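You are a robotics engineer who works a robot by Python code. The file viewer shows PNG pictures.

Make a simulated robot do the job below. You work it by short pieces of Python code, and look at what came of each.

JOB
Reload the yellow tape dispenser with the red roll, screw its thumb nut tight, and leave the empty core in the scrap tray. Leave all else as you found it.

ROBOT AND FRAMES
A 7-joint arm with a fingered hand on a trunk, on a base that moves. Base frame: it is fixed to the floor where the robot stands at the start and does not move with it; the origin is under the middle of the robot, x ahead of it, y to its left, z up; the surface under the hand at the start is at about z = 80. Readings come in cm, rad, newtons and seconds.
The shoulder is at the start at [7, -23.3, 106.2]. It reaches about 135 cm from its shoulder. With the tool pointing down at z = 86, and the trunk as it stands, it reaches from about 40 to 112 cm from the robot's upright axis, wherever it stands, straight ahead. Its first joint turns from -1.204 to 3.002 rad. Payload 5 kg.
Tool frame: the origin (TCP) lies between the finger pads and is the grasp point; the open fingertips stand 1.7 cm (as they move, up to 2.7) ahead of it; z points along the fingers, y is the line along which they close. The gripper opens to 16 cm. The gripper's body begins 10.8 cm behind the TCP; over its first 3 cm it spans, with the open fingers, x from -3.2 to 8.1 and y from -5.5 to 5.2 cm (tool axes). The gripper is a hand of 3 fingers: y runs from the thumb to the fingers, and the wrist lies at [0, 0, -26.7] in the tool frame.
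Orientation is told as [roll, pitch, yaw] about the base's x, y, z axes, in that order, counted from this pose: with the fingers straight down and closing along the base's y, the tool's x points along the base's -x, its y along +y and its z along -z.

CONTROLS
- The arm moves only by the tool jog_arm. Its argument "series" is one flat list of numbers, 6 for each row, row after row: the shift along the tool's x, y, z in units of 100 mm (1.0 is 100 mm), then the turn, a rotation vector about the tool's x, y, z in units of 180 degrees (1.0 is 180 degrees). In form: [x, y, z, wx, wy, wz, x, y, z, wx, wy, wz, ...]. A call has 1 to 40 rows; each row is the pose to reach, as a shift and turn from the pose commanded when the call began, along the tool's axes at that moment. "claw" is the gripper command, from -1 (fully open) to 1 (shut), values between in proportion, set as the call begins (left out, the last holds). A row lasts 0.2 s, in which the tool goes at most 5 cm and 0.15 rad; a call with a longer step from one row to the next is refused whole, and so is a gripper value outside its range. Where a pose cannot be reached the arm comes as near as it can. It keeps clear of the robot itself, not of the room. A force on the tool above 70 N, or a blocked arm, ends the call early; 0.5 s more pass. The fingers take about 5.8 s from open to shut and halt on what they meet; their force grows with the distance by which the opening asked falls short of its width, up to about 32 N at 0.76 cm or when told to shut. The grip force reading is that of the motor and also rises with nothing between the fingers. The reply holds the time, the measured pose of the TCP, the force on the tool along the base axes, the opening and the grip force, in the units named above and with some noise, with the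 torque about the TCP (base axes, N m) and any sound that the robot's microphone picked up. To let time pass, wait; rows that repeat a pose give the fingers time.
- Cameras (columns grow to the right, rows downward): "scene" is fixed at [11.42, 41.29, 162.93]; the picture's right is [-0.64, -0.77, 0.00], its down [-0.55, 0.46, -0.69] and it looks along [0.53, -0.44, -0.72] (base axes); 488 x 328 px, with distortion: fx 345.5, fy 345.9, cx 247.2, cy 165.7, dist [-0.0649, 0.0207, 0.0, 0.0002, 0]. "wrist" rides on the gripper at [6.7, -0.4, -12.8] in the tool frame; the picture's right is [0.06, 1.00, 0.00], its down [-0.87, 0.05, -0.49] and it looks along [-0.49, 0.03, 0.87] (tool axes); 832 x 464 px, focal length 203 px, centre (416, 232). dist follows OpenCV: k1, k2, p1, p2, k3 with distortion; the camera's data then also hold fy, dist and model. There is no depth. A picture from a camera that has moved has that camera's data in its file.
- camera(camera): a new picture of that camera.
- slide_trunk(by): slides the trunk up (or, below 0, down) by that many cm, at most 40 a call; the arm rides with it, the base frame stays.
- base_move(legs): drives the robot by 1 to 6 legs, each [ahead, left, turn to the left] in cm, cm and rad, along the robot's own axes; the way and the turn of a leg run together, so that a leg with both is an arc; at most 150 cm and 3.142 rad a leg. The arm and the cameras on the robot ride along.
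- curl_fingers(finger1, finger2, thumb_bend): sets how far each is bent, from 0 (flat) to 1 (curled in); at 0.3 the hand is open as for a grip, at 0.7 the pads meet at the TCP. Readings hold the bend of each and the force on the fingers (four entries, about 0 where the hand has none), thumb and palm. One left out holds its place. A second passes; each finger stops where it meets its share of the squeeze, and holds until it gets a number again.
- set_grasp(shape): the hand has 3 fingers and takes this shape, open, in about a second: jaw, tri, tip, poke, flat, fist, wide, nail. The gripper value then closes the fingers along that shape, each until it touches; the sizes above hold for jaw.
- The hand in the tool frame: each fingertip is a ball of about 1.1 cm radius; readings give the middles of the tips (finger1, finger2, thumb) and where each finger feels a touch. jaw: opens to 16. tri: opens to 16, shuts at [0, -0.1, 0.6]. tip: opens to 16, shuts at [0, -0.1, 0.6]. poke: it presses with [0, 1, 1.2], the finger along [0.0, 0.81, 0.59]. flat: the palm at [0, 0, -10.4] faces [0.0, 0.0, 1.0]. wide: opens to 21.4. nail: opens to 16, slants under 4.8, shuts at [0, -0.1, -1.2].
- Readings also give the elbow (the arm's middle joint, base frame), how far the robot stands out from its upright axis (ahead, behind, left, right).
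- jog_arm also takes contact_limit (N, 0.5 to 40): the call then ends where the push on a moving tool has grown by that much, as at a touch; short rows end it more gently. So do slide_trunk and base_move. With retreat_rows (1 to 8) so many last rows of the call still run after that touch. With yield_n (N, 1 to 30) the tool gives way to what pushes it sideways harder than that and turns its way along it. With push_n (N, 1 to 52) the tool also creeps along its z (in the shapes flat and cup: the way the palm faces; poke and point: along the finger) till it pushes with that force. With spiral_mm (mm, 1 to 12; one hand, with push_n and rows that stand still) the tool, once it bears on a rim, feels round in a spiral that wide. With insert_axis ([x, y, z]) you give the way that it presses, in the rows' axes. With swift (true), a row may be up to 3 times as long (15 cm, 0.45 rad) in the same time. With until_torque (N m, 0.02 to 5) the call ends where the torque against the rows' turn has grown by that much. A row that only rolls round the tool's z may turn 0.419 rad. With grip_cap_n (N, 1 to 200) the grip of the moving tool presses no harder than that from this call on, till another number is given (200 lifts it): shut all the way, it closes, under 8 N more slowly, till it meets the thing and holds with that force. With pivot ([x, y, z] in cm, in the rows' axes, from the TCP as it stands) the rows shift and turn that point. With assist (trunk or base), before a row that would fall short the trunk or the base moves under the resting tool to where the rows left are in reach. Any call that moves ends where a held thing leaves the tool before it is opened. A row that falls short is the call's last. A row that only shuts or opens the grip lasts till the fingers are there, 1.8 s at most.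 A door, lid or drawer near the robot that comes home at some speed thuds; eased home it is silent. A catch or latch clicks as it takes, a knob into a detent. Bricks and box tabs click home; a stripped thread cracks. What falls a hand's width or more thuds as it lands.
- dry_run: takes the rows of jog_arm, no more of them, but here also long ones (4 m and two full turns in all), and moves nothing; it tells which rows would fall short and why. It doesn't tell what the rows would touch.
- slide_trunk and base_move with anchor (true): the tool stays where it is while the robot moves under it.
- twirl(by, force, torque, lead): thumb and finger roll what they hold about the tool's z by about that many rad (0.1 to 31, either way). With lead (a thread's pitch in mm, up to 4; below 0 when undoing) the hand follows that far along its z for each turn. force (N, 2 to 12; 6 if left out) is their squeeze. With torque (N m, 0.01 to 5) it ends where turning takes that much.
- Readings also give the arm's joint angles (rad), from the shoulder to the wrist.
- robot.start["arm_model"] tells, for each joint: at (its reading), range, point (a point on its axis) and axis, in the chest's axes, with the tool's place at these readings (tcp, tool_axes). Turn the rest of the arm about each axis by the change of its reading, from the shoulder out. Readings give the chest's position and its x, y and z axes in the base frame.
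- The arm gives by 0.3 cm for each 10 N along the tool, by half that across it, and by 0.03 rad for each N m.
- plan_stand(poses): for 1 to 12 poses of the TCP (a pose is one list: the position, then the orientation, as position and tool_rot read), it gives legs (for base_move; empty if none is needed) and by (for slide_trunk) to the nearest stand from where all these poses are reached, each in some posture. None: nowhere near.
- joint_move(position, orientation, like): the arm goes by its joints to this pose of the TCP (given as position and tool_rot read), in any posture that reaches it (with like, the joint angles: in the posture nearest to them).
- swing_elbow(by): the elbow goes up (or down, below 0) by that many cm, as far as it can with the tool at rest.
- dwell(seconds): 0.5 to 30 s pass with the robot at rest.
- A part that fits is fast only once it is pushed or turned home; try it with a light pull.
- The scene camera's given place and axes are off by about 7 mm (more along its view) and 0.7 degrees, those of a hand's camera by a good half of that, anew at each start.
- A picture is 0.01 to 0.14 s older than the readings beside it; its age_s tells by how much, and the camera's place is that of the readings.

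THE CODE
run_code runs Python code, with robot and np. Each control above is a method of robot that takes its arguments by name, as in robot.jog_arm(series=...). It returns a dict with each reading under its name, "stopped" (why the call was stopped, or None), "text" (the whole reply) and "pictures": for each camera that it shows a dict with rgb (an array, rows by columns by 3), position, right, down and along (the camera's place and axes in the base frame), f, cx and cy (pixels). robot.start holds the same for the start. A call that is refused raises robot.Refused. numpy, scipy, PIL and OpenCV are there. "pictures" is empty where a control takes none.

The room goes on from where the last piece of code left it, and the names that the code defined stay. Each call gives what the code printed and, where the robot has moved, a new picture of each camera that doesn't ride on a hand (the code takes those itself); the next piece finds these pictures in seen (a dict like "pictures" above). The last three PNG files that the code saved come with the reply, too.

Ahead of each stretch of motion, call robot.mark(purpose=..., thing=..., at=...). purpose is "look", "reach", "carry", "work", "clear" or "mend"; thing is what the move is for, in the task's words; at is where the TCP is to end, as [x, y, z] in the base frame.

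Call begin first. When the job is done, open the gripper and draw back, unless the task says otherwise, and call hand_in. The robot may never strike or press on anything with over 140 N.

Request:
begin()

```text
The code runs in /workdir/runs/start0.
clock: 0.0
position: [68.57, -67.33, 105.04]
tool_rot: [0.002, 0.002, 0.001]
ft_force: [0.3, -0.9, 0.6]
ft_torque: [-0.03, -0.01, -0.01]
opening: 15.99
grasp_force: 0.1
shape: jaw
bend: [0.3, 0.3, 0.3]
finger forces: [0.0, 0.0, 0.0, 0.0, 0.0, 0.0]
fingertips: [[1.51, 8.9, 0.71], [-1.52, 8.97, 0.65], [0.03, -9.14, 0.51]]
joint angles: [-0.332, 2.4, 0.152, 1.518, -1.297, 0.78, 0.272]
elbow: [23.96, -61.01, 144.51]
trunk travel left (down, up): [-45.2, 48.8]
robot x, y, heading: [-0.21, 0.02, -0.001]
stands out: [73.7, 28.0, 28.0, 78.0]
chest position: [0.26, -0.57, 106.04]
chest axes: [[1.0, 0.0, -0.0033], [0.0, 1.0, 0.0054], [0.0033, -0.0054, 1.0]]
at 0 s; pictures: scene
```

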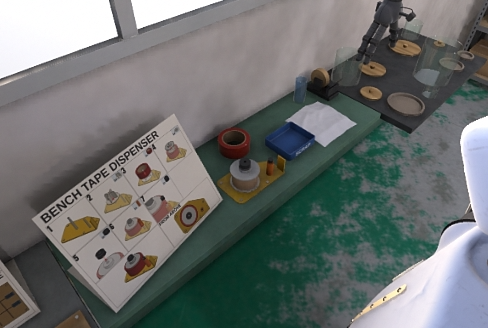

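```python
from PIL import Image
import cv2
print(robot.start.keys())
print(robot.start['arm_model'])
r=robot.camera(camera='scene'); p=r['pictures']['scene']
print({k:v for k,v in p.items() if k!='rgb'})
S0=p
Image.fromarray(p['rgb']).resize((1464,984),Image.LANCZOS).save('s.png')
Image.fromarray(p['rgb'][100:320,20:240]).resize((1320,1320),Image.BICUBIC).save('s2.png')
r=robot.camera(camera='wrist'); p=r['pictures']['wrist']
print({k:v for k,v in p.items() if k!='rgb'})
W0=p
Image.fromarray(p['rgb']).resize((1664,928),Image.LANCZOS).save('w.png')
```

```text
dict_keys(['stopped', 'text', 'clock', 'position', 'tool_rot', 'ft_force', 'ft_torque', 'opening', 'grasp_force', 'shape', 'bend', 'finger forces', 'fingertips', 'joint angles', 'elbow', 'trunk travel left (down, up)', 'robot x, y, heading', 'stands out', 'chest position', 'chest axes', 'pictures', 'arm_model'])
{'at': [-0.33249, 2.39896, 0.15115, 1.51861, -1.29765, 0.78034, 0.27279], 'range': [[-1.15192, 2.96706], [-0.40143, 2.56563], [-2.56563, 2.56563], [0.03491, 2.51327], [-1.46608, 1.46608], [-2.00713, 2.00713], [-3.00197, 3.00197]], 'point': [[6.65, -13.95, 0.15], [6.65, -22.74, 0.2], [10.66, -34.07, 12.01], [23.68, -60.09, 38.71], [65.93, -59.49, 33.46], [67.75, -65.94, 26.84], [67.78, -66.0, 21.34]], 'axis': [[0.0, -1.0, 0.0054], [-0.9463, 0.0018, 0.3233], [0.2382, -0.6724, 0.7008], [0.0737, 0.732, 0.6773], [0.1873, -0.6772, 0.7115], [0.9631, 0.2692, 0.0027], [0.0056, -0.0103, -0.9999]], 'slides': [False, False, False, False, False, False, False], 'tcp': [67.9, -66.21, 0.17], 'tool_axes': [[-1.0, 0.0002, -0.0056], [0.0002, 0.9999, -0.0103], [0.0056, -0.0103, -0.9999]]}
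{'position': array([ 11.42,  41.29, 162.93]), 'right': array([-0.6386, -0.7695,  0.    ]), 'down': array([-0.5539,  0.4597, -0.6942]), 'along': array([ 0.5342, -0.4434, -0.7198]), 'f': 345.5, 'cx': 247.2, 'cy': 165.7, 'fy': 345.9, 'dist': array([-0.0649,  0.0207,  0.    ,  0.0002,  0.    ]), 'model': 'radial', 'age_s': 0.082}
{'position': array([ 62.07, -67.73, 117.96]), 'right': array([-0.0635,  0.998 ,  0.0021]), 'down': array([0.8693, 0.0544, 0.4913]), 'along': array([ 0.4901,  0.0331, -0.871 ]), 'f': 202.9, 'cx': 416.0, 'cy': 232.0, 'age_s': 0.032}
at 0 s; pictures: s.png, s2.png, w.png
```

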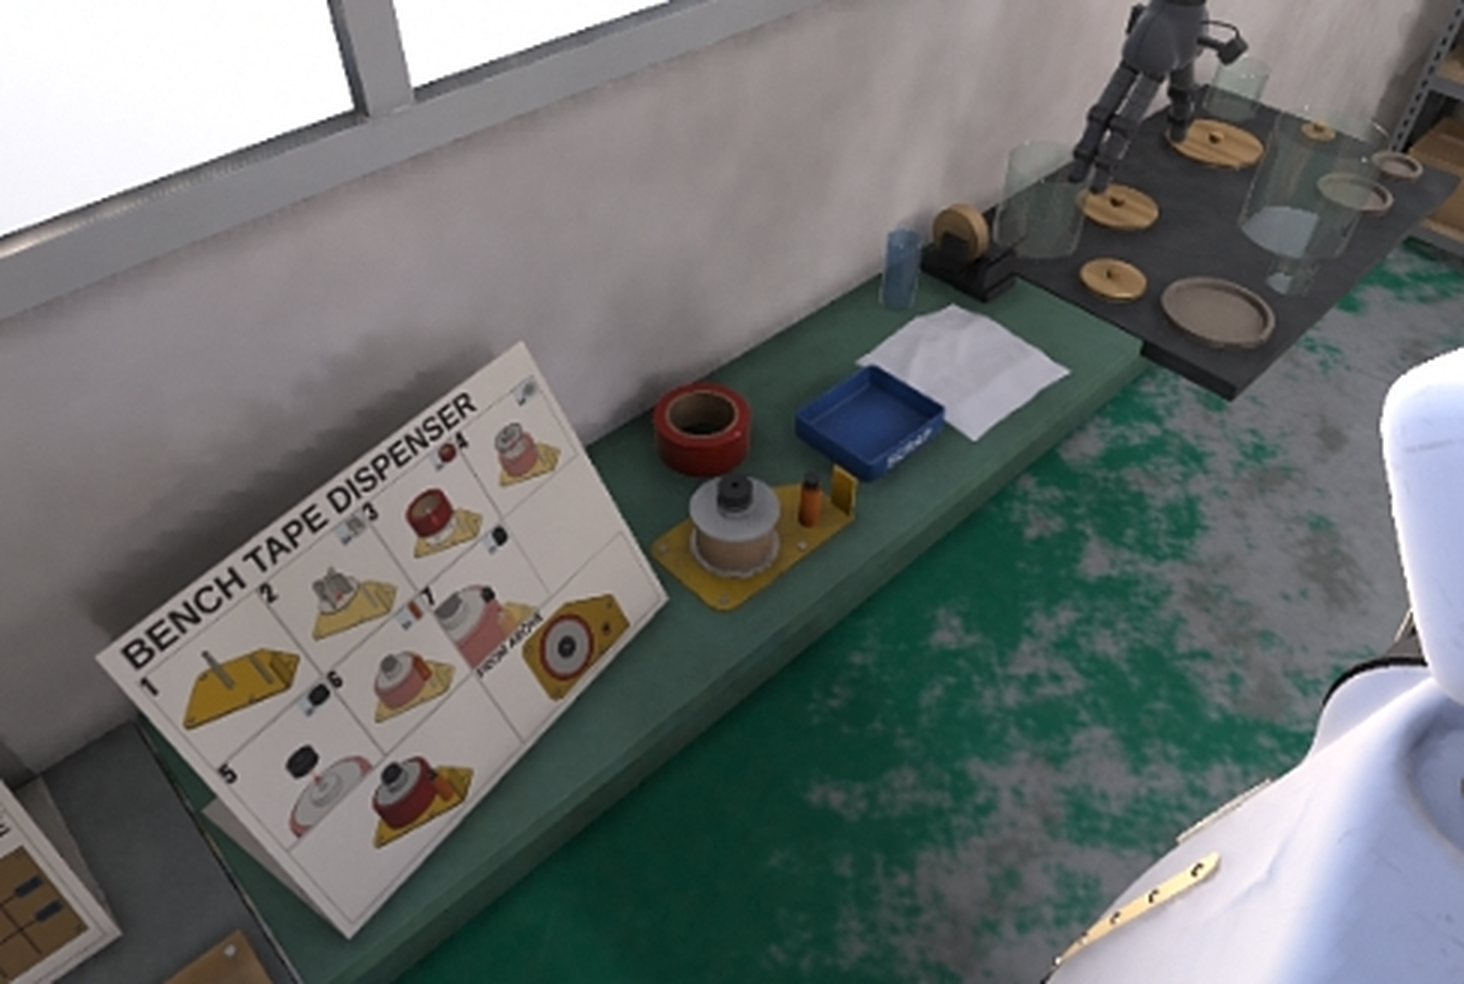

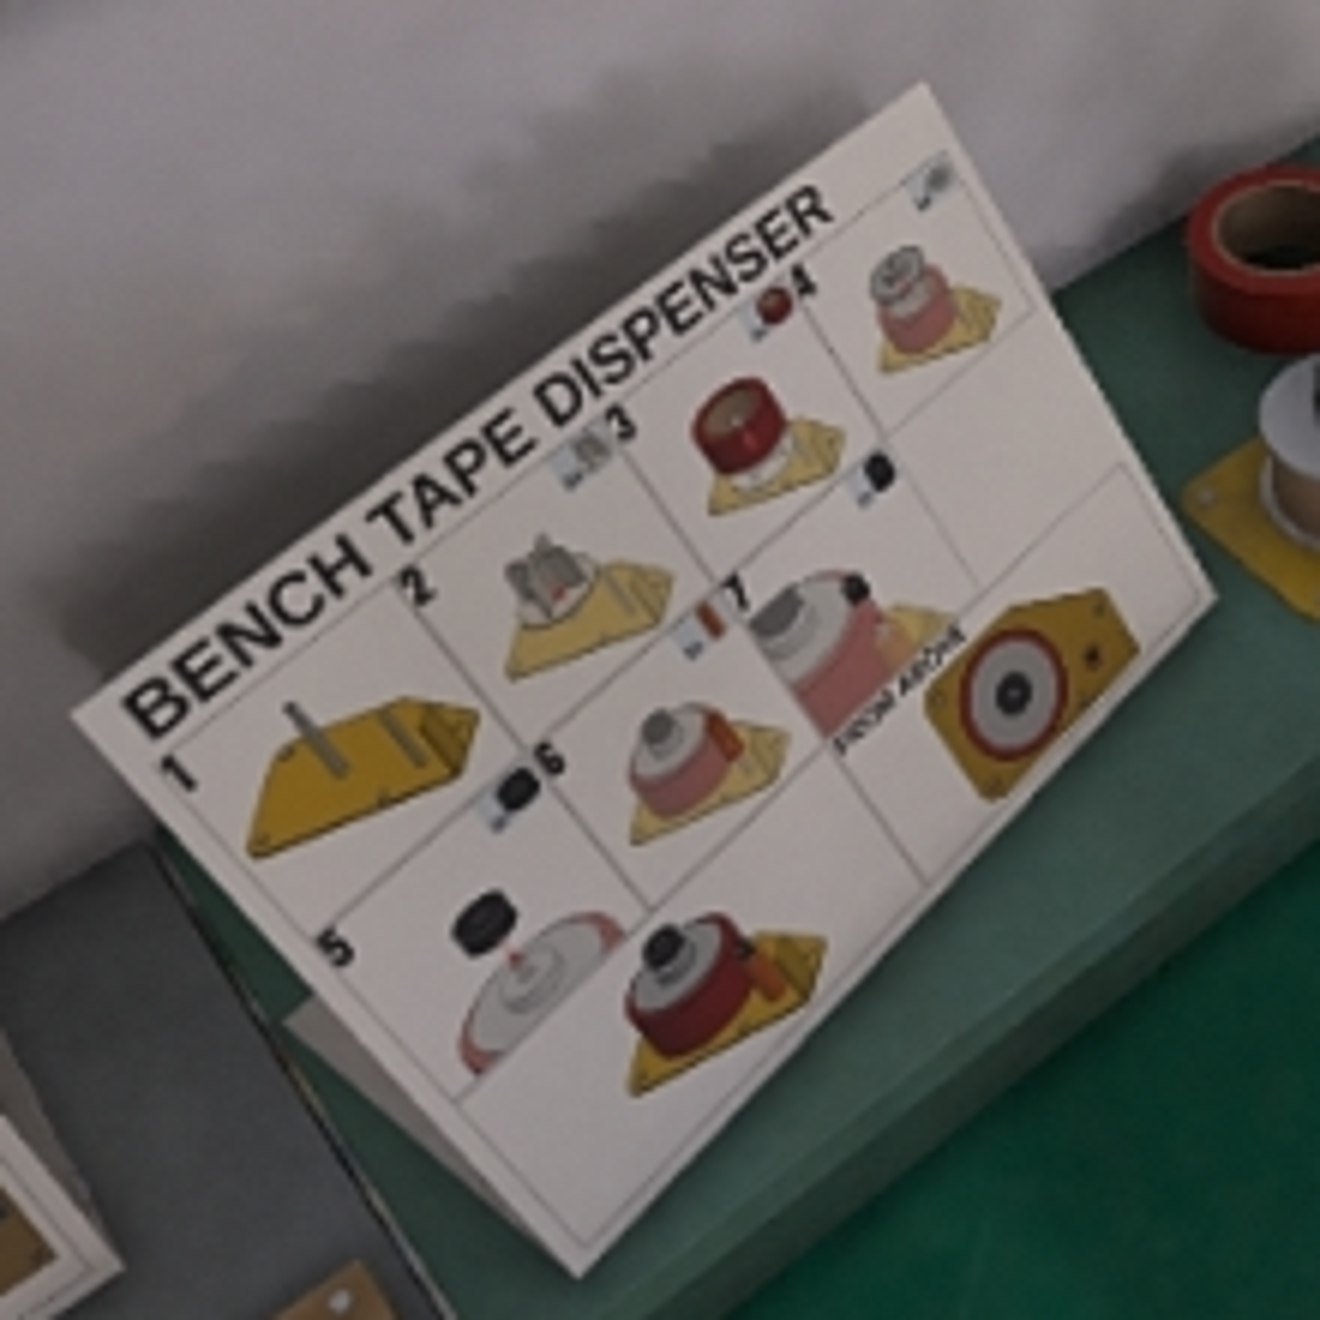

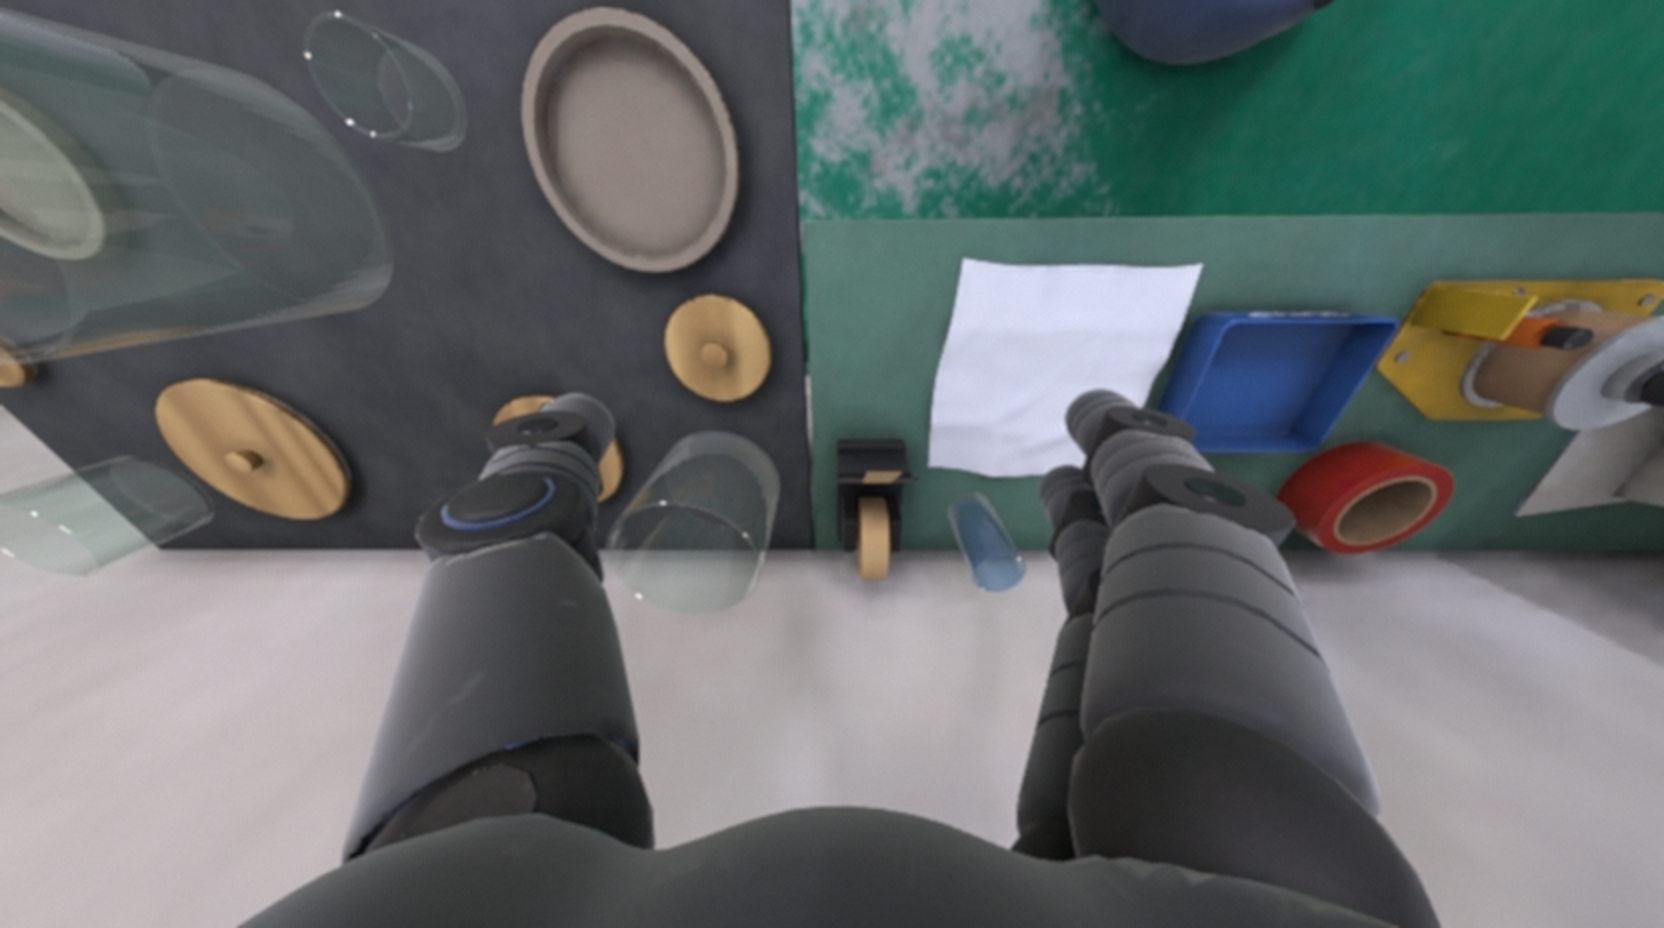

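```python
from scipy.spatial.transform import Rotation as Rot
def ray(p,u,v):
    fy=p.get('fy',p['f'])
    if 'dist' in p:
        K=np.array([[p['f'],0,p['cx']],[0,fy,p['cy']],[0,0,1]])
        x,y=cv2.undistortPoints(np.array([[[u,v]]],float),K,np.array(p['dist'])).ravel()
    else:
        x=(u-p['cx'])/p['f'];y=(v-p['cy'])/fy
    d=x*p['right']+y*p['down']+p['along']
    return np.array(p['position']),d/np.linalg.norm(d)
def onz(p,u,v,z):
    o,d=ray(p,u,v); return o+d*(z-o[2])/d[2]
def proj(p,P):
    P=np.atleast_2d(P)-p['position']
    c=np.stack([P@p['right'],P@p['down'],P@p['along']],1)
    x=c[:,0]/c[:,2];y=c[:,1]/c[:,2]
    if 'dist' in p:
        k1,k2,p1,p2,k3=p['dist'];r2=x*x+y*y;s=1+k1*r2+k2*r2*r2+k3*r2**3
        x,y=x*s+2*p1*x*y+p2*(r2+2*x*x),y*s+p1*(r2+2*y*y)+2*p2*x*y
    return np.stack([p['cx']+p['f']*x,p['cy']+p.get('fy',p['f'])*y],1)
def tri(obs):
    A=np.zeros((3,3));b=np.zeros(3);L=[]
    for p,u,v in obs:
        o,d=ray(p,u,v);M=np.eye(3)-np.outer(d,d);A+=M;b+=M@o;L.append((o,M))
    X=np.linalg.solve(A,b)
    return X,[round(float(np.linalg.norm(M@(X-o))),2) for o,M in L]
def snap(cam,n=6):
    ps=[robot.camera(camera=cam)['pictures'][cam] for i in range(n)]
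    p=dict(ps[-1]);p['rgb']=np.mean([q['rgb'].astype(float) for q in ps],0)
    for k in ['position','right','down','along']: p[k]=np.mean([q[k] for q in ps],0)
    return p
def crop(p,u0,v0,u1,v1,name,s=None,gamma=1.0,pts=None,grid=10):
    s=s or max(1,int(1300/max(u1-u0,v1-v0)))
    im=np.clip(p['rgb'][v0:v1,u0:u1].astype(float),0,255)
    im=(255*(im/255)**gamma).astype(np.float32)
    im=np.clip(cv2.resize(im,None,fx=s,fy=s,interpolation=cv2.INTER_CUBIC),0,255).astype(np.uint8).copy()
    if grid:
        for u in range((u0//grid+1)*grid,u1,grid):
            x=int((u-u0+.5)*s);cv2.line(im,(x,0),(x,10),(255,255,0),1);cv2.putText(im,str(u),(x-14,24),0,.45,(255,255,0),1)
        for v in range((v0//grid+1)*grid,v1,grid):
            y=int((v-v0+.5)*s);cv2.line(im,(0,y),(10,y),(255,255,0),1);cv2.putText(im,str(v),(12,y+4),0,.45,(255,255,0),1)
    if pts is not None:
        for u,v in pts: cv2.circle(im,(int((u-u0+.5)*s),int((v-v0+.5)*s)),1,(0,255,255),-1)
    Image.fromarray(im).save(name)
    return s
S0=snap('scene',16);W0=snap('wrist',10)
print(crop(S0,205,115,325,210,'s.png',s=12,gamma=.7))
print(crop(W0,570,130,832,290,'w.png',s=6,gamma=.8))
print(onz(S0,245,187,80),onz(S0,234,149,80),onz(S0,290,143,80))
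```

```text
12
6
[66.24758045 -3.31841146 80.        ] [ 82.15460003 -11.41982726  80.        ] [ 71.86483612 -28.70653386  80.        ]
at 0 s; pictures: s.png, w.png
```

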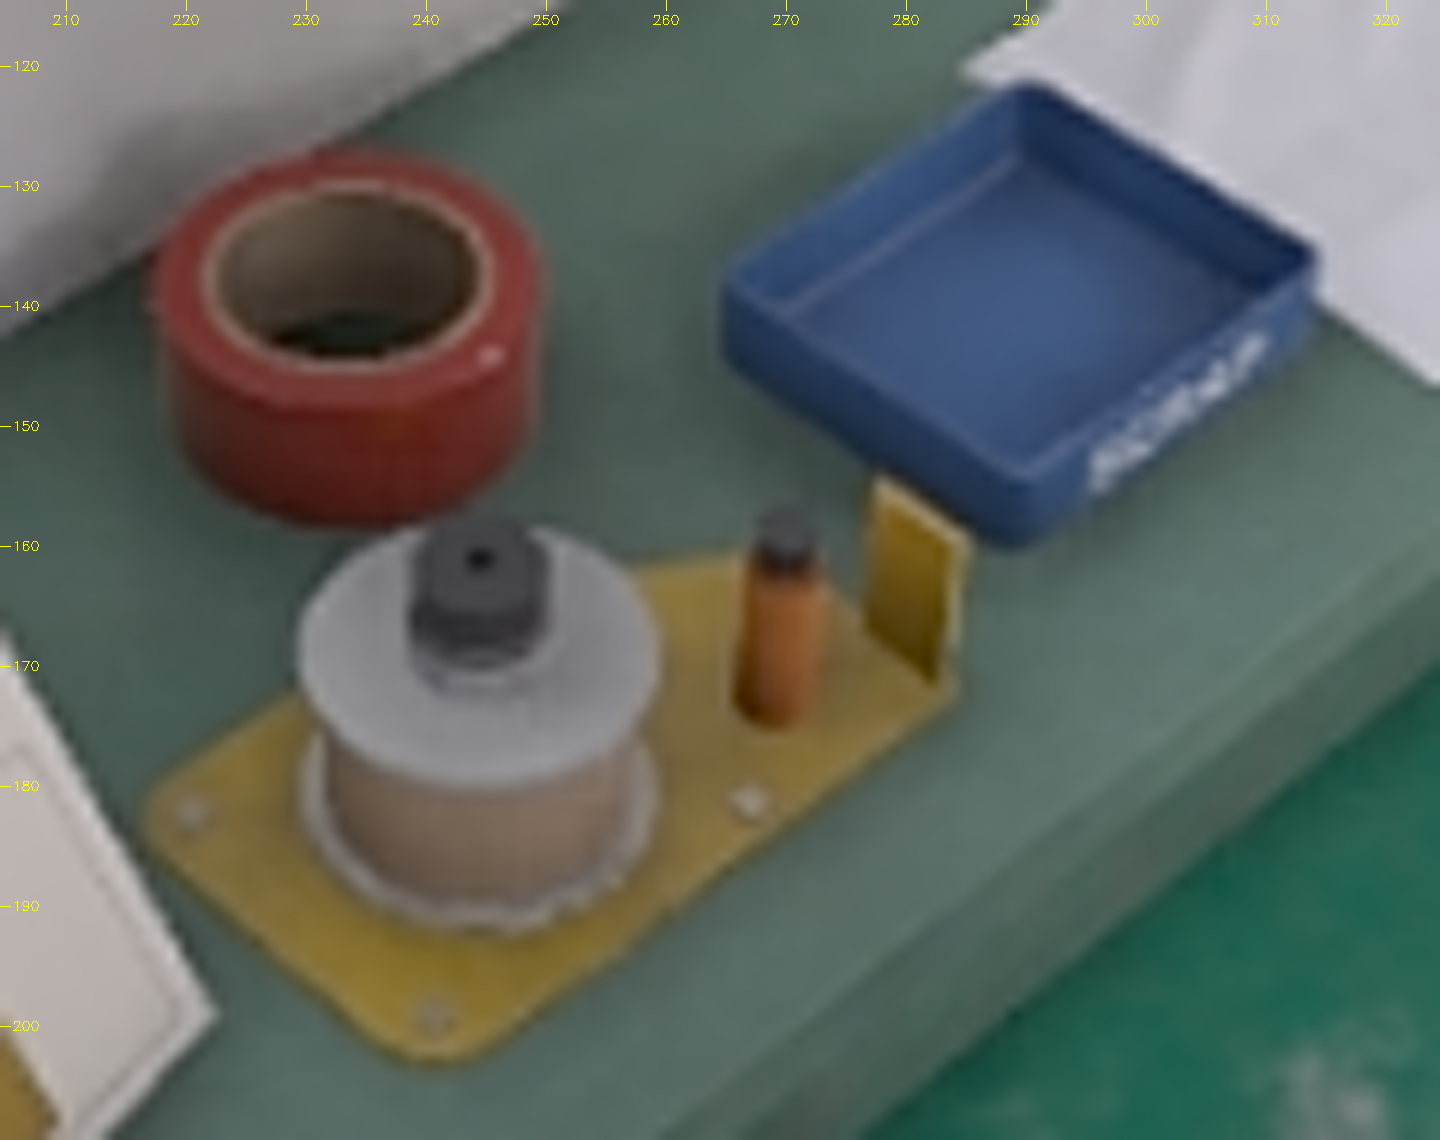

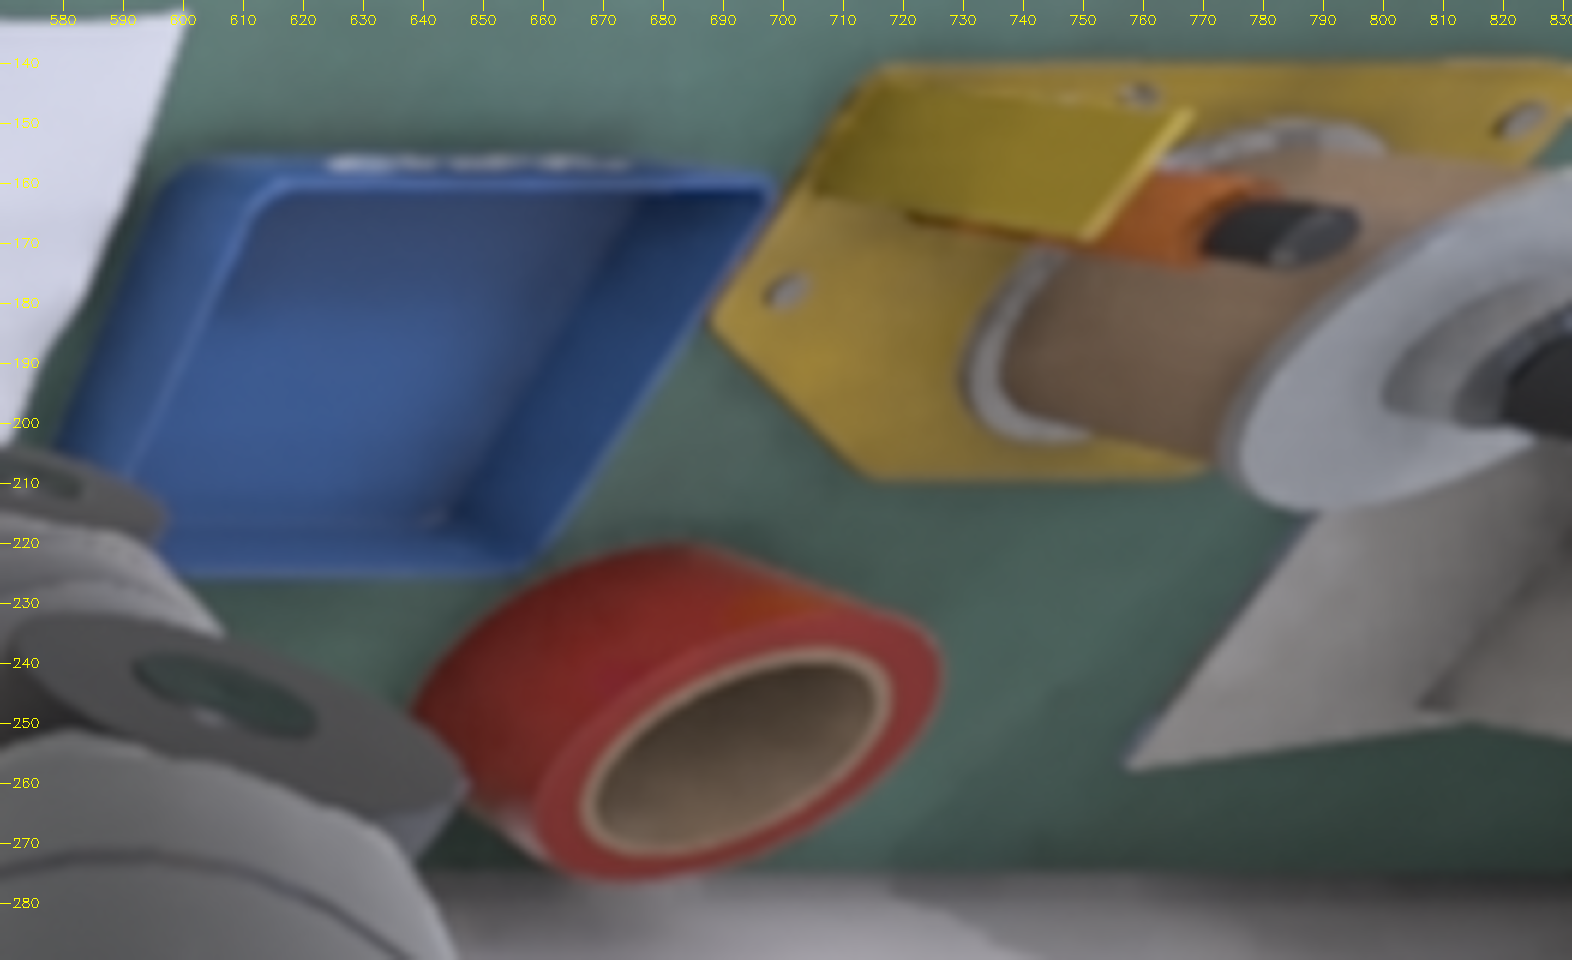

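```python
np.set_printoptions(precision=2,suppress=True)
for n,a,b in [('screw near L',(240.7,199),(823,149.5)),('screw near R',(267,181.3),(759.5,145.3)),('small nut top',(270.2,158.7),(789,168.3)),
 ('blade near',(285,159.3),(767.5,148)),('blade far',(278,154.6),(751,169)),('roll top',(233.5,137.5),(692.5,254.5)),('tray near L',(289.5,154),(698,160.5)),
 ('tray near R',(314,136),(615,160.5)),('tray far L',(265,138),(657,224.5)),('paper1',(356,123.5),(481.5,129.5)),('paper2',(325,146),(601,132)),('table corner',(380,113),(403,110))]:
    print(n,*tri([(S0,*a),(W0,*b)]))
print('board bottom R',onz(S0,222.5,199,80),'bottom L',onz(S0,116.5,312.5,80))
for z in (100,104,108): print('board top R',onz(S0,173.5,113.5,z),'L',onz(S0,32,219,z))
print('support',onz(W0,757,257.5,80),'wall',onz(W0,757,276,80),onz(W0,440,276,80),'edge',onz(W0,757,107,80))
for z in (88,89,90,91):print('nut',onz(S0,244.5,161,z))
# rectify board
src=np.float32([[32,219],[173.5,113.5],[222.5,199],[116.5,312.5]]);dst=np.float32([[0,0],[1400,0],[1400,990],[0,990]])
H=cv2.getPerspectiveTransform(src,dst)
Image.fromarray(np.clip(cv2.warpPerspective(S0['rgb'].astype(np.float32),H,(1400,990),flags=cv2.INTER_CUBIC)*1.4,0,255).astype(np.uint8)).save('b.png')
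```

```text
screw near L [62.45  1.41 81.36] [0.07, 0.07]
screw near R [62.63 -9.52 81.17] [0.2, 0.2]
small nut top [ 65.1  -12.55  87.53] [0.04, 0.04]
blade near [ 62.68 -16.65  86.53] [0.02, 0.02]
blade far [ 65.64 -16.42  86.51] [0.01, 0.01]
roll top [ 82.21 -11.45  85.25] [0.03, 0.03]
tray near L [ 65.29 -21.62  83.75] [0.09, 0.09]
tray near R [ 66.29 -34.77  83.5 ] [0.22, 0.22]
tray far L [ 76.72 -20.8   83.66] [0.14, 0.14]
paper1 [ 63.46 -56.36  79.71] [0.38, 0.38]
paper2 [ 62.35 -36.74  80.48] [0.17, 0.17]
table corner [ 61.56 -69.61  79.51] [0.48, 0.48]
board bottom R [66.92  5.02 80.  ] bottom L [55.38 45.56 80.  ]
board top R [ 88.73   5.64 100.  ] L [ 76.25  50.44 100.  ]
board top R [ 83.82   7.9  104.  ] L [ 72.13  49.86 104.  ]
board top R [ 78.9   10.17 108.  ] L [ 68.01  49.28 108.  ]
support [85.28 13.17 80.  ] wall [90.6  18.18 80.  ] [ 95.41 -59.64  80.  ] edge [ 57.13 -13.33  80.  ]
nut [69.09 -5.5  88.  ]
nut [68.32 -4.88 89.  ]
nut [67.55 -4.26 90.  ]
nut [66.78 -3.63 91.  ]
at 0 s; pictures: b.png
```

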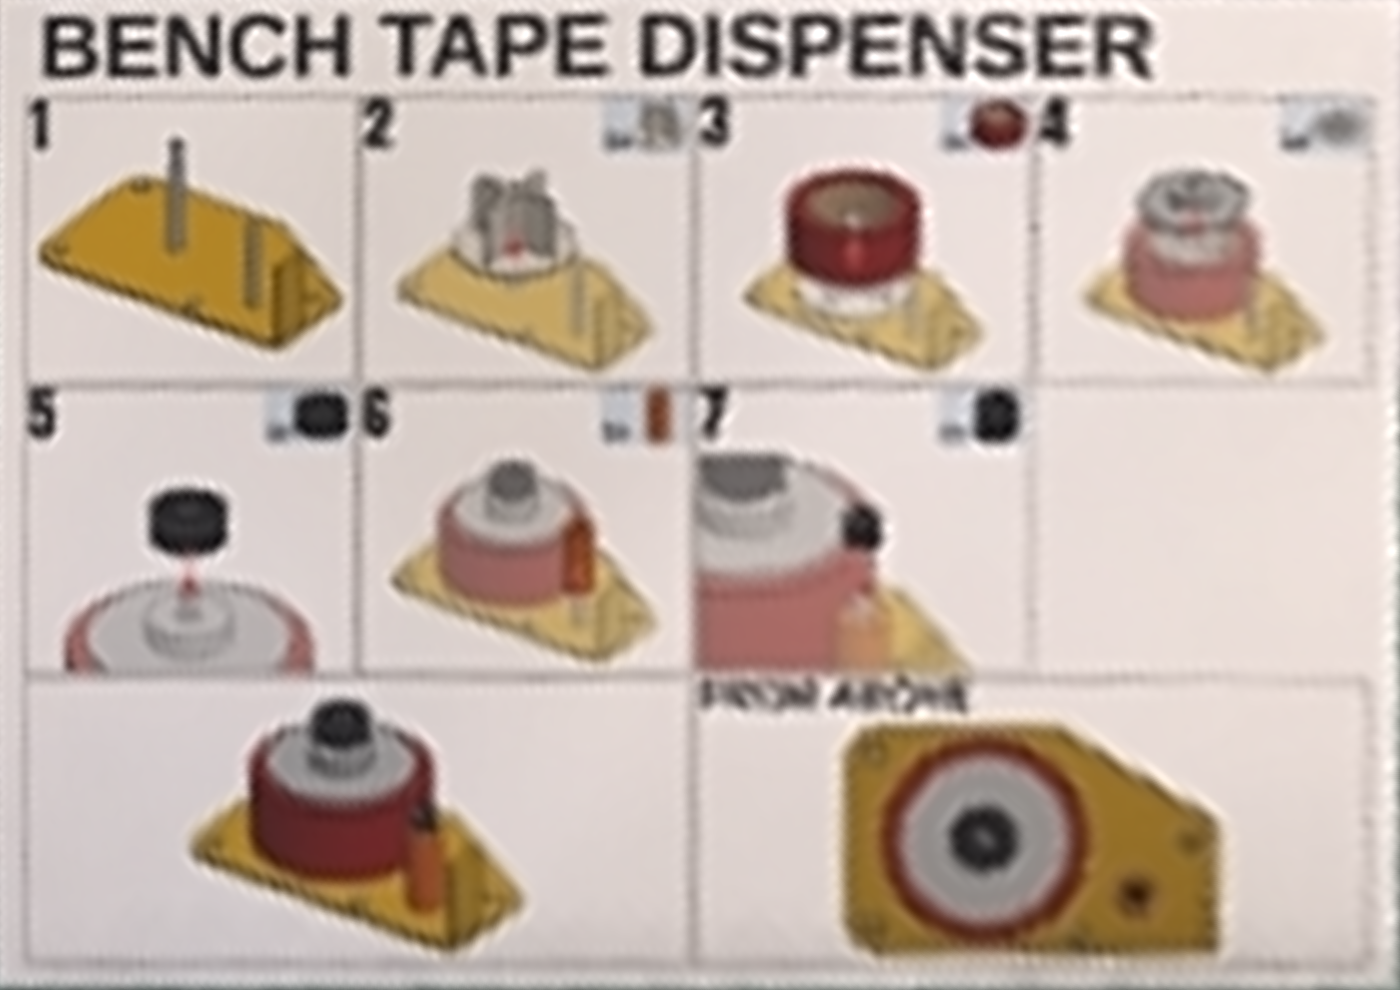

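```python
R0=np.diag([-1.,1,-1])
def RM(rpy): return Rot.from_euler('xyz',rpy).as_matrix()@R0
def state(n=4):
    rs=[robot.camera(camera='scene') for i in range(n)]
    return rs
r=robot.camera(camera='wrist');print(r.keys());print(r['text'])
o,d=ray(S0,200,45);print('sill',o+d*(92-o[0])/d[0])
o,d=ray(S0,100,78);print('sill',o+d*(90-o[0])/d[0])
```

```text
dict_keys(['stopped', 'text', 'taken', 'pictures'])
taken
sill [ 92.    -7.93 116.06]
sill [ 90.    22.43 118.32]
at 0 s; pictures: none, as the robot has not moved
```

```python
from scipy.interpolate import PchipInterpolator
CMD={'p':np.array(robot.start['position'],float),'R':RM(robot.start['tool_rot'])}
LAST={'r':robot.start}
def sync(r=None):
    r=r or LAST['r'];CMD['p']=np.array(r['position'],float);CMD['R']=RM(r['tool_rot'])
def rowsfor(poses):
    out=[]
    for p,R in poses:
        out+=list(CMD['R'].T@(np.array(p)-CMD['p'])/10)+list(Rot.from_matrix(CMD['R'].T@R).as_rotvec()/np.pi)
    return [float(x) for x in out]
def path(wps,yaw=None,step=3.0,rstep=.11,R=None,rnd=2.0,nmin=2):
    P=np.vstack([CMD['p'],np.atleast_2d(np.array(wps,float))])
    pts=[P[0]]
    for i in range(1,len(P)-1):
        a=P[i-1]-P[i];b=P[i+1]-P[i];la=np.linalg.norm(a);lb=np.linalg.norm(b)
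        A=P[i]+a/la*min(rnd,la/2);B=P[i]+b/lb*min(rnd,lb/2)
        for t in np.linspace(0,1,9): pts.append((1-t)**2*A+2*t*(1-t)*P[i]+t*t*B)
    pts.append(P[-1]);pts=np.array(pts)
    s=np.r_[0,np.cumsum(np.linalg.norm(np.diff(pts,axis=0),axis=1)+1e-9)]
    R1=R if R is not None else (RM([0,0,yaw]) if yaw is not None else CMD['R'])
    rv=Rot.from_matrix(CMD['R'].T@R1).as_rotvec()
    n=int(max(nmin,np.ceil(1.5*s[-1]/step),np.ceil(1.5*np.linalg.norm(rv)/rstep)))
    n=min(n,40);poses=[]
    for k in range(1,n+1):
        t=k/n;e=3*t*t-2*t**3
        poses.append((np.array([np.interp(e*s[-1],s,pts[:,j]) for j in range(3)]),CMD['R']@Rot.from_rotvec(rv*e).as_matrix()))
    return poses
KEYS=['stopped','clock','position','tool_rot','ft_force','ft_torque','opening','grasp_force','finger forces','fingertips']
def show(r,full=False):
    LAST['r']=r
    skip=('elbow','trunk travel','stands out','chest','bend','shape')
    print(r['text'] if full else '\n'.join(l for l in r['text'].split('\n') if not l.startswith(skip)));print('--')
def run(poses,quiet=False,**kw):
    r=robot.jog_arm(series=rowsfor(poses),**kw);LAST['r']=r
    if r['stopped'] or 'push_n' in kw or 'yield_n' in kw: sync(r)
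    else: CMD['p'],CMD['R']=np.array(poses[-1][0],float),poses[-1][1]
    if not quiet: show(r)
    return r
def go(wps,yaw=None,step=3.0,rstep=.11,R=None,rnd=2.0,hold=0,nmin=2,**kw):
    ps=path(wps,yaw,step,rstep,R,rnd,nmin);ps+= [ps[-1]]*hold
    return run(ps,**kw)
def stay(n=2,**kw): return run([(CMD['p'],CMD['R'])]*n,**kw)
def claw(w): return float(np.clip(1-2*w/16,-1,1))
Y=np.radians(45)
R=RM([0,0,Y])
print(robot.dry_run(series=rowsfor([((68,-28,103),RM([0,0,.4])),((67.5,-4,99),R),((67.5,-4,89),R),((67.5,-4,97),R),((84,-25,97),R),((84,-25,82),R),((84,-35,82),R),((82,-11,95),R),((82,-11,83),R)]))['text'])
```

```text
would fall short: row 2, 3, 4, 5, 8, 9 (row 2: joint 2, 5 at its end (1 is at the shoulder); short by 9.8 cm and 0.14 rad; another posture of the arm reaches the last pose; with assist the robot looks for a place from which the rows are in reach)
fingertips at the last pose, as now bent (base frame): [[74.6, -5.7, 82.4], [76.7, -3.6, 82.4], [88.5, -17.5, 82.6]]
at 0 s; pictures: scene
```

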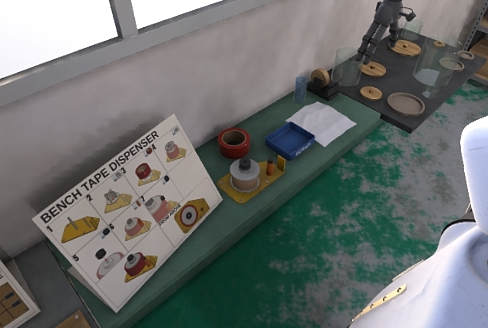

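```python
PO=[[67.5,-4,101],[67.5,-4,83],[84,-25,97],[84,-25,82],[84,-35,82],[82,-11,97],[82,-11,83],[71,-28,83]]
print(robot.plan_stand(poses=[p+[0,0,Y] for p in PO])['text'])
am=robot.start['arm_model']
AT=np.array(am['at']);RG=np.array(am['range']);PT=np.array(am['point']);AX=np.array(am['axis']);AX/=np.linalg.norm(AX,axis=1)[:,None]
def fk(q):
    R=np.eye(3);t=np.zeros(3);pts=[]
    for i in range(7):
        pts.append(R@PT[i]+t)
        Ri=Rot.from_rotvec(AX[i]*(q[i]-AT[i])).as_matrix()
        t=t+R@(PT[i]-Ri@PT[i]);R=R@Ri
    return R@np.array(am['tcp'])+t,R@np.array(am['tool_axes']).T,np.array(pts)
from scipy.optimize import minimize,least_squares
def best(p,R,q0):
    def eq(x):
        a,b,_=fk(x[:7]);return np.r_[(a-p)/50,Rot.from_matrix(b@R.T).as_rotvec()]
    res=minimize(lambda x:-x[7],np.r_[q0,0],constraints=[{'type':'eq','fun':eq},{'type':'ineq','fun':lambda x:np.r_[x[:7]-RG[:,0]-x[7],RG[:,1]-x[:7]-x[7]]}],method='SLSQP',options={'maxiter':60})
    return res.x,res.success
C0=np.array(robot.start['chest position'])
for dy in (0,20,40,60):
  for dz in (0,15,30):
    ms=[]
    for p in [PO[0],PO[1],PO[4],PO[5]]:
        x,ok=best(np.array(p)-C0-[0,dy,dz],R,AT);ms.append(round(x[7],2) if ok else None)
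        if p is PO[1]: q=x[:7]
    print(dy,dz,ms,q,fk(q)[2][3]+C0+[0,dy,dz])
```

```text
legs: []
by: 0.0
0 0 [np.float64(-0.13), np.float64(-0.11), np.float64(0.1), np.float64(-0.14)] [-1.26  2.67  1.43  1.95 -1.47  0.26  0.69] [ 56.28 -45.31 121.96]
0 15 [np.float64(-0.1), np.float64(-0.16), np.float64(0.03), np.float64(-0.11)] [-1.31  2.72  1.16  1.95 -1.2   0.12  0.72] [ 58.13 -43.   133.78]
0 30 [np.float64(-0.14), np.float64(-0.25), np.float64(-0.1), np.float64(-0.15)] [-1.4   2.82  0.93  1.86 -0.96 -0.    0.7 ] [ 60.69 -38.34 143.34]
20 0 [np.float64(0.1), np.float64(0.17), np.float64(0.21), np.float64(0.05)] [-0.98  2.4   1.04  2.04 -1.28  0.33  0.45] [ 44.14 -38.82 129.07]
20 15 [np.float64(0.17), np.float64(0.08), np.float64(0.12), np.float64(0.1)] [-1.07  2.49  0.79  2.04 -0.99  0.16  0.49] [ 48.62 -35.34 141.3 ]
20 30 [np.float64(0.1), np.float64(-0.06), np.float64(-0.06), np.float64(0.02)] [-1.21  2.63  0.58  1.95 -0.71  0.03  0.5 ] [ 54.69 -29.1  151.06]
40 0 [np.float64(0.2), np.float64(0.32), np.float64(0.2), np.float64(0.13)] [-0.69  2.25  0.57  1.97 -1.15  0.38  0.1 ] [ 32.64 -25.58 133.06]
40 15 [np.float64(0.3), np.float64(0.27), np.float64(0.09), np.float64(0.22)] [-0.88  2.29  0.47  1.96 -0.91  0.22  0.15] [ 38.51 -24.25 143.46]
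40 30 [np.float64(0.3), np.float64(0.08), np.float64(-0.16), np.float64(0.13)] [-1.07  2.48  0.24  1.88 -0.52  0.13  0.23] [ 48.06 -16.84 154.96]
60 0 [np.float64(0.22), np.float64(0.37), np.float64(-0.01), np.float64(0.14)] [-0.52  2.19  0.22  1.74 -1.09  0.47 -0.27] [ 26.64  -8.28 133.75]
60 15 [np.float64(0.35), np.float64(0.4), np.float64(-0.23), np.float64(0.25)] [-0.75  2.17  0.22  1.74 -0.89  0.33 -0.21] [ 31.52  -9.23 142.54]
60 30 [np.float64(0.43), np.float64(0.14), None, np.float64(0.14)] [-1.01  2.39 -0.02  1.67 -0.37  0.31 -0.01] [ 43.61  -1.56 155.17]
at 0 s; pictures: scene
```

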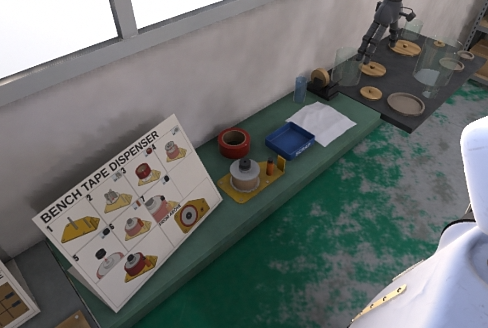

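```python
rng=np.random.default_rng(0)
for p in [PO[0],PO[1],PO[4],PO[5]]:
    sols=[]
    for k in range(14):
        x,ok=best(np.array(p)-C0,R,RG[:,0]+rng.random(7)*(RG[:,1]-RG[:,0]))
        if ok and x[7]>-0.05 and not any(np.abs(x-s).max()<.1 for s in sols): sols.append(x)
    print(p)
    for s in sols: print('  ',s,fk(s[:7])[2][3]+C0)
print()
for dx,dy,dz,th in [(0,30,8,0),(0,35,8,0),(0,40,8,0),(5,35,8,0),(5,40,8,0),(0,25,8,.2),(-5,20,8,.3)]:
    ms=[];Rz=Rot.from_euler('z',th).as_matrix()
    for p in [PO[0],PO[1],PO[2],PO[4],PO[5],PO[6],PO[7]]:
        x,ok=best(Rz.T@(np.array(p)-C0-[dx,dy,dz]),Rz.T@R,AT);ms.append(float(round(x[7],2)) if ok else None)
    print(dx,dy,dz,th,ms)
print([onz(S0,u,v,0) for u,v in [(130,327),(250,327),(350,327),(487,327)]])
print(onz(S0,105,327,80),onz(S0,0,327,80),onz(S0,45,240,80))
```

```text
[67.5, -4, 101]
[67.5, -4, 83]
   [ 2.2   0.37 -2.14  1.99 -1.04  0.41  0.77  0.42] [ 51.25 -40.44 136.37]
[84, -35, 82]
   [-1.05  2.46  0.92  1.57 -1.27  0.41  0.03  0.1 ] [ 47.41 -56.21 127.35]
   [ 2.14  0.65 -2.3   1.58 -1.2   0.44  0.06  0.26] [ 47.17 -55.17 129.3 ]
[82, -11, 97]
   [ 2.32  0.33 -2.26  1.58 -1.16  0.7   0.37  0.31] [ 48.1  -38.5  141.46]

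0 30 8 0 [0.21, 0.24, 0.18, 0.18, 0.15, 0.14, 0.38]
0 35 8 0 [0.24, 0.29, 0.19, 0.17, 0.17, 0.17, 0.4]
0 40 8 0 [0.26, 0.33, 0.19, 0.16, 0.19, 0.19, 0.41]
5 35 8 0 [0.27, 0.34, 0.24, 0.26, 0.22, 0.23, 0.43]
5 40 8 0 [0.28, 0.38, 0.25, 0.25, 0.24, 0.26, 0.44]
0 25 8 0.2 [0.29, 0.37, 0.3, 0.41, 0.27, 0.31, 0.47]
-5 20 8 0.3 [0.29, 0.39, 0.31, 0.44, 0.27, 0.32, 0.47]
[array([87.71, 47.78,  0.  ]), array([52.96,  5.16,  0.  ]), array([ 23.46, -29.84,   0.  ]), array([-18.53, -78.33,   0.  ])]
[53.94 49.2  80.  ] [69.58 68.95 80.  ] [86.99 52.58 80.  ]
at 0 s; pictures: none, as the robot has not moved
```

```python
JOB=[(67.5,-4,100),(67.5,-4,83),(67.5,-4,98),(84,-25,97),(84,-25,82),(84,-35,82),(82,-11,97),(82,-11,83)]
for dx,dy,dz,th in [(-3,28,0,.15),(-3,28,0,.2),(0,30,0,.15),(-4,25,0,.25),(-3,28,6,.2)]:
    ms=[];Rz=Rot.from_euler('z',th).as_matrix()
    for p in [PO[0],PO[1],PO[2],PO[4],PO[5],PO[6],PO[7]]:
        x,ok=best(Rz.T@(np.array(p)-C0-[dx,dy,dz]),Rz.T@R,AT);ms.append(float(round(x[7],2)) if ok else None)
    print(dx,dy,dz,th,ms,Rz@CMD['p']+[dx,dy,dz])
    print(robot.dry_run(series=rowsfor([(Rz.T@(np.array(p)-[dx,dy,dz]),Rz.T@R) for p in JOB]))['text'].split('\n')[0])
```

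```text
-3 28 0 0.15 [0.21, 0.32, 0.19, 0.32, 0.17, 0.26, 0.39] [ 74.86 -28.33 105.04]
every row is in reach
-3 28 0 0.2 [0.23, 0.35, 0.22, 0.36, 0.2, 0.3, 0.4] [ 77.58 -24.37 105.04]
every row is in reach
0 30 0 0.15 [0.23, 0.35, 0.22, 0.35, 0.2, 0.3, 0.4] [ 77.86 -26.33 105.04]
every row is in reach
-4 25 0 0.25 [0.23, 0.35, 0.23, 0.38, 0.21, 0.31, 0.41] [ 79.1  -23.27 105.04]
every row is in reach
-3 28 6 0.2 [0.27, 0.38, 0.27, 0.37, 0.25, 0.31, 0.45] [ 77.58 -24.37 111.04]
every row is in reach
at 0 s; pictures: scene
```

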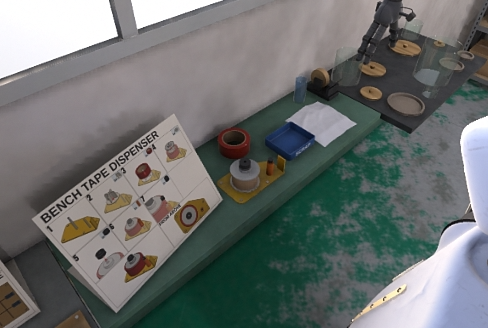

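```python
robot.mark(purpose='reach',thing='thumb nut of the yellow tape dispenser',at=[76,-27,105])
r=robot.base_move(legs=[[0,28,0.17]]);show(r,True);sync(r)
S1=snap('scene',8);W1=snap('wrist',10);r1=r
print({k:v for k,v in W1.items() if k!='rgb'})
crop(W1,0,0,832,464,'w.png',s=2,grid=50)
```

```text
clock: 2.6
position: [76.95, -26.25, 105.06]
tool_rot: [0.001, 0.003, 0.176]
ft_force: [-0.1, 0.4, 0.4]
ft_torque: [0.02, -0.02, 0.01]
opening: 16.0
grasp_force: 0.0
shape: jaw
bend: [0.3, 0.3, 0.3]
finger forces: [0.0, 0.1, 0.1, 0.0, 0.0, 0.1]
fingertips: [[1.55, 9.02, 0.65], [-1.49, 9.01, 0.62], [0.03, -9.14, 0.51]]
joint angles: [-0.333, 2.4, 0.15, 1.518, -1.299, 0.782, 0.271]
elbow: [31.76, -28.03, 144.49]
trunk travel left (down, up): [-45.2, 48.8]
robot x, y, heading: [-2.27, 28.16, 0.177]
stands out: [73.7, 28.0, 28.0, 78.0]
chest position: [-1.98, 27.52, 106.18]
chest axes: [[0.9844, 0.1761, -0.0033], [-0.1761, 0.9844, 0.0056], [0.0042, -0.0049, 1.0]]
--
{'position': array([ 70.42, -27.81, 117.82]), 'right': array([-0.24,  0.97,  0.  ]), 'down': array([0.85, 0.21, 0.49]), 'along': array([ 0.48,  0.12, -0.87]), 'f': 202.9, 'cx': 416.0, 'cy': 232.0, 'age_s': 0.031}
at 3 s; pictures: scene, w.png
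```

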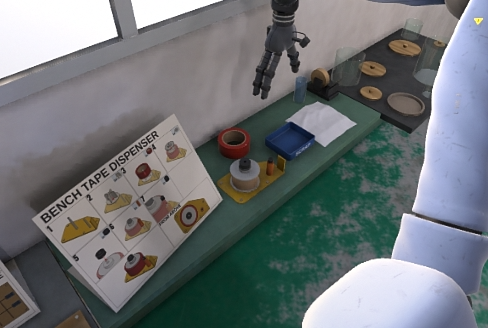

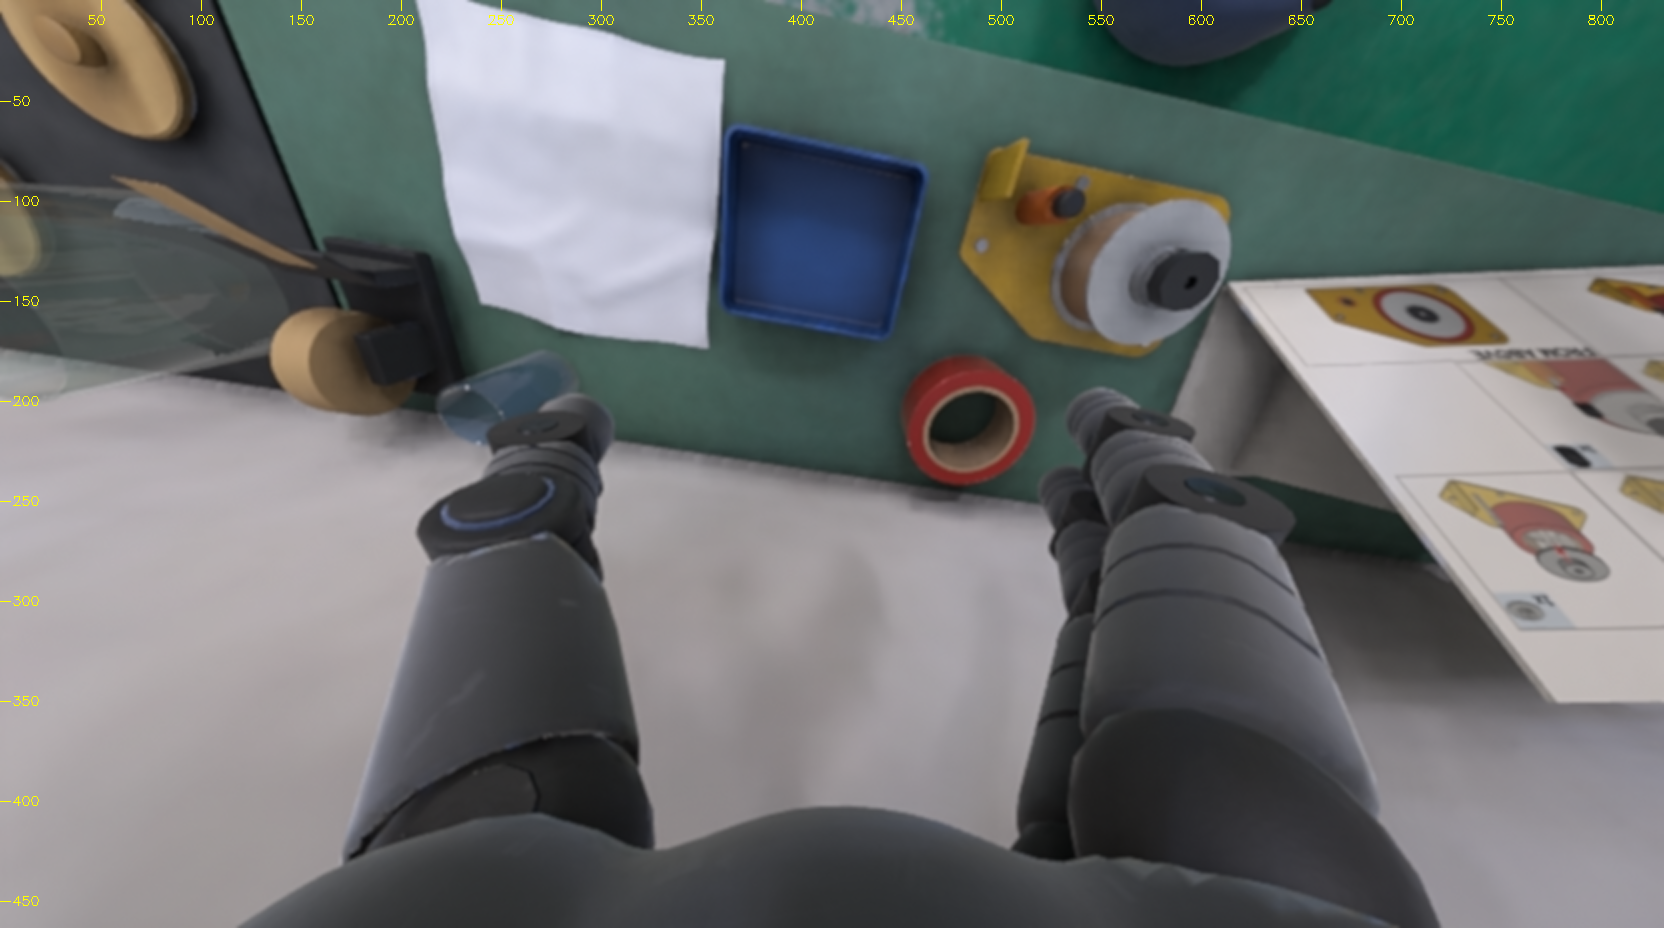

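```python
crop(W1,440,55,640,255,'w.png',s=7,gamma=.75)
print('nut',*tri([(S0,244.5,161),(W1,595,141)]))
print('board BR',*tri([(S0,222.5,199),(W1,614,141)]))
print('board TR',*tri([(S0,173.5,113.5),(W1,778,350.5)]))
print('wall',onz(W1,330,223,80),onz(W1,500,248,80))
```

```text
nut [67.67 -4.67 89.47] [0.27, 0.27]
board BR [66.03  5.34 80.92] [0.27, 0.27]
board TR [ 80.67   9.4  106.72] [0.12, 0.12]
wall [ 93.19 -40.64  80.  ] [90.59 -3.47 80.  ]
at 3 s; pictures: w.png
```

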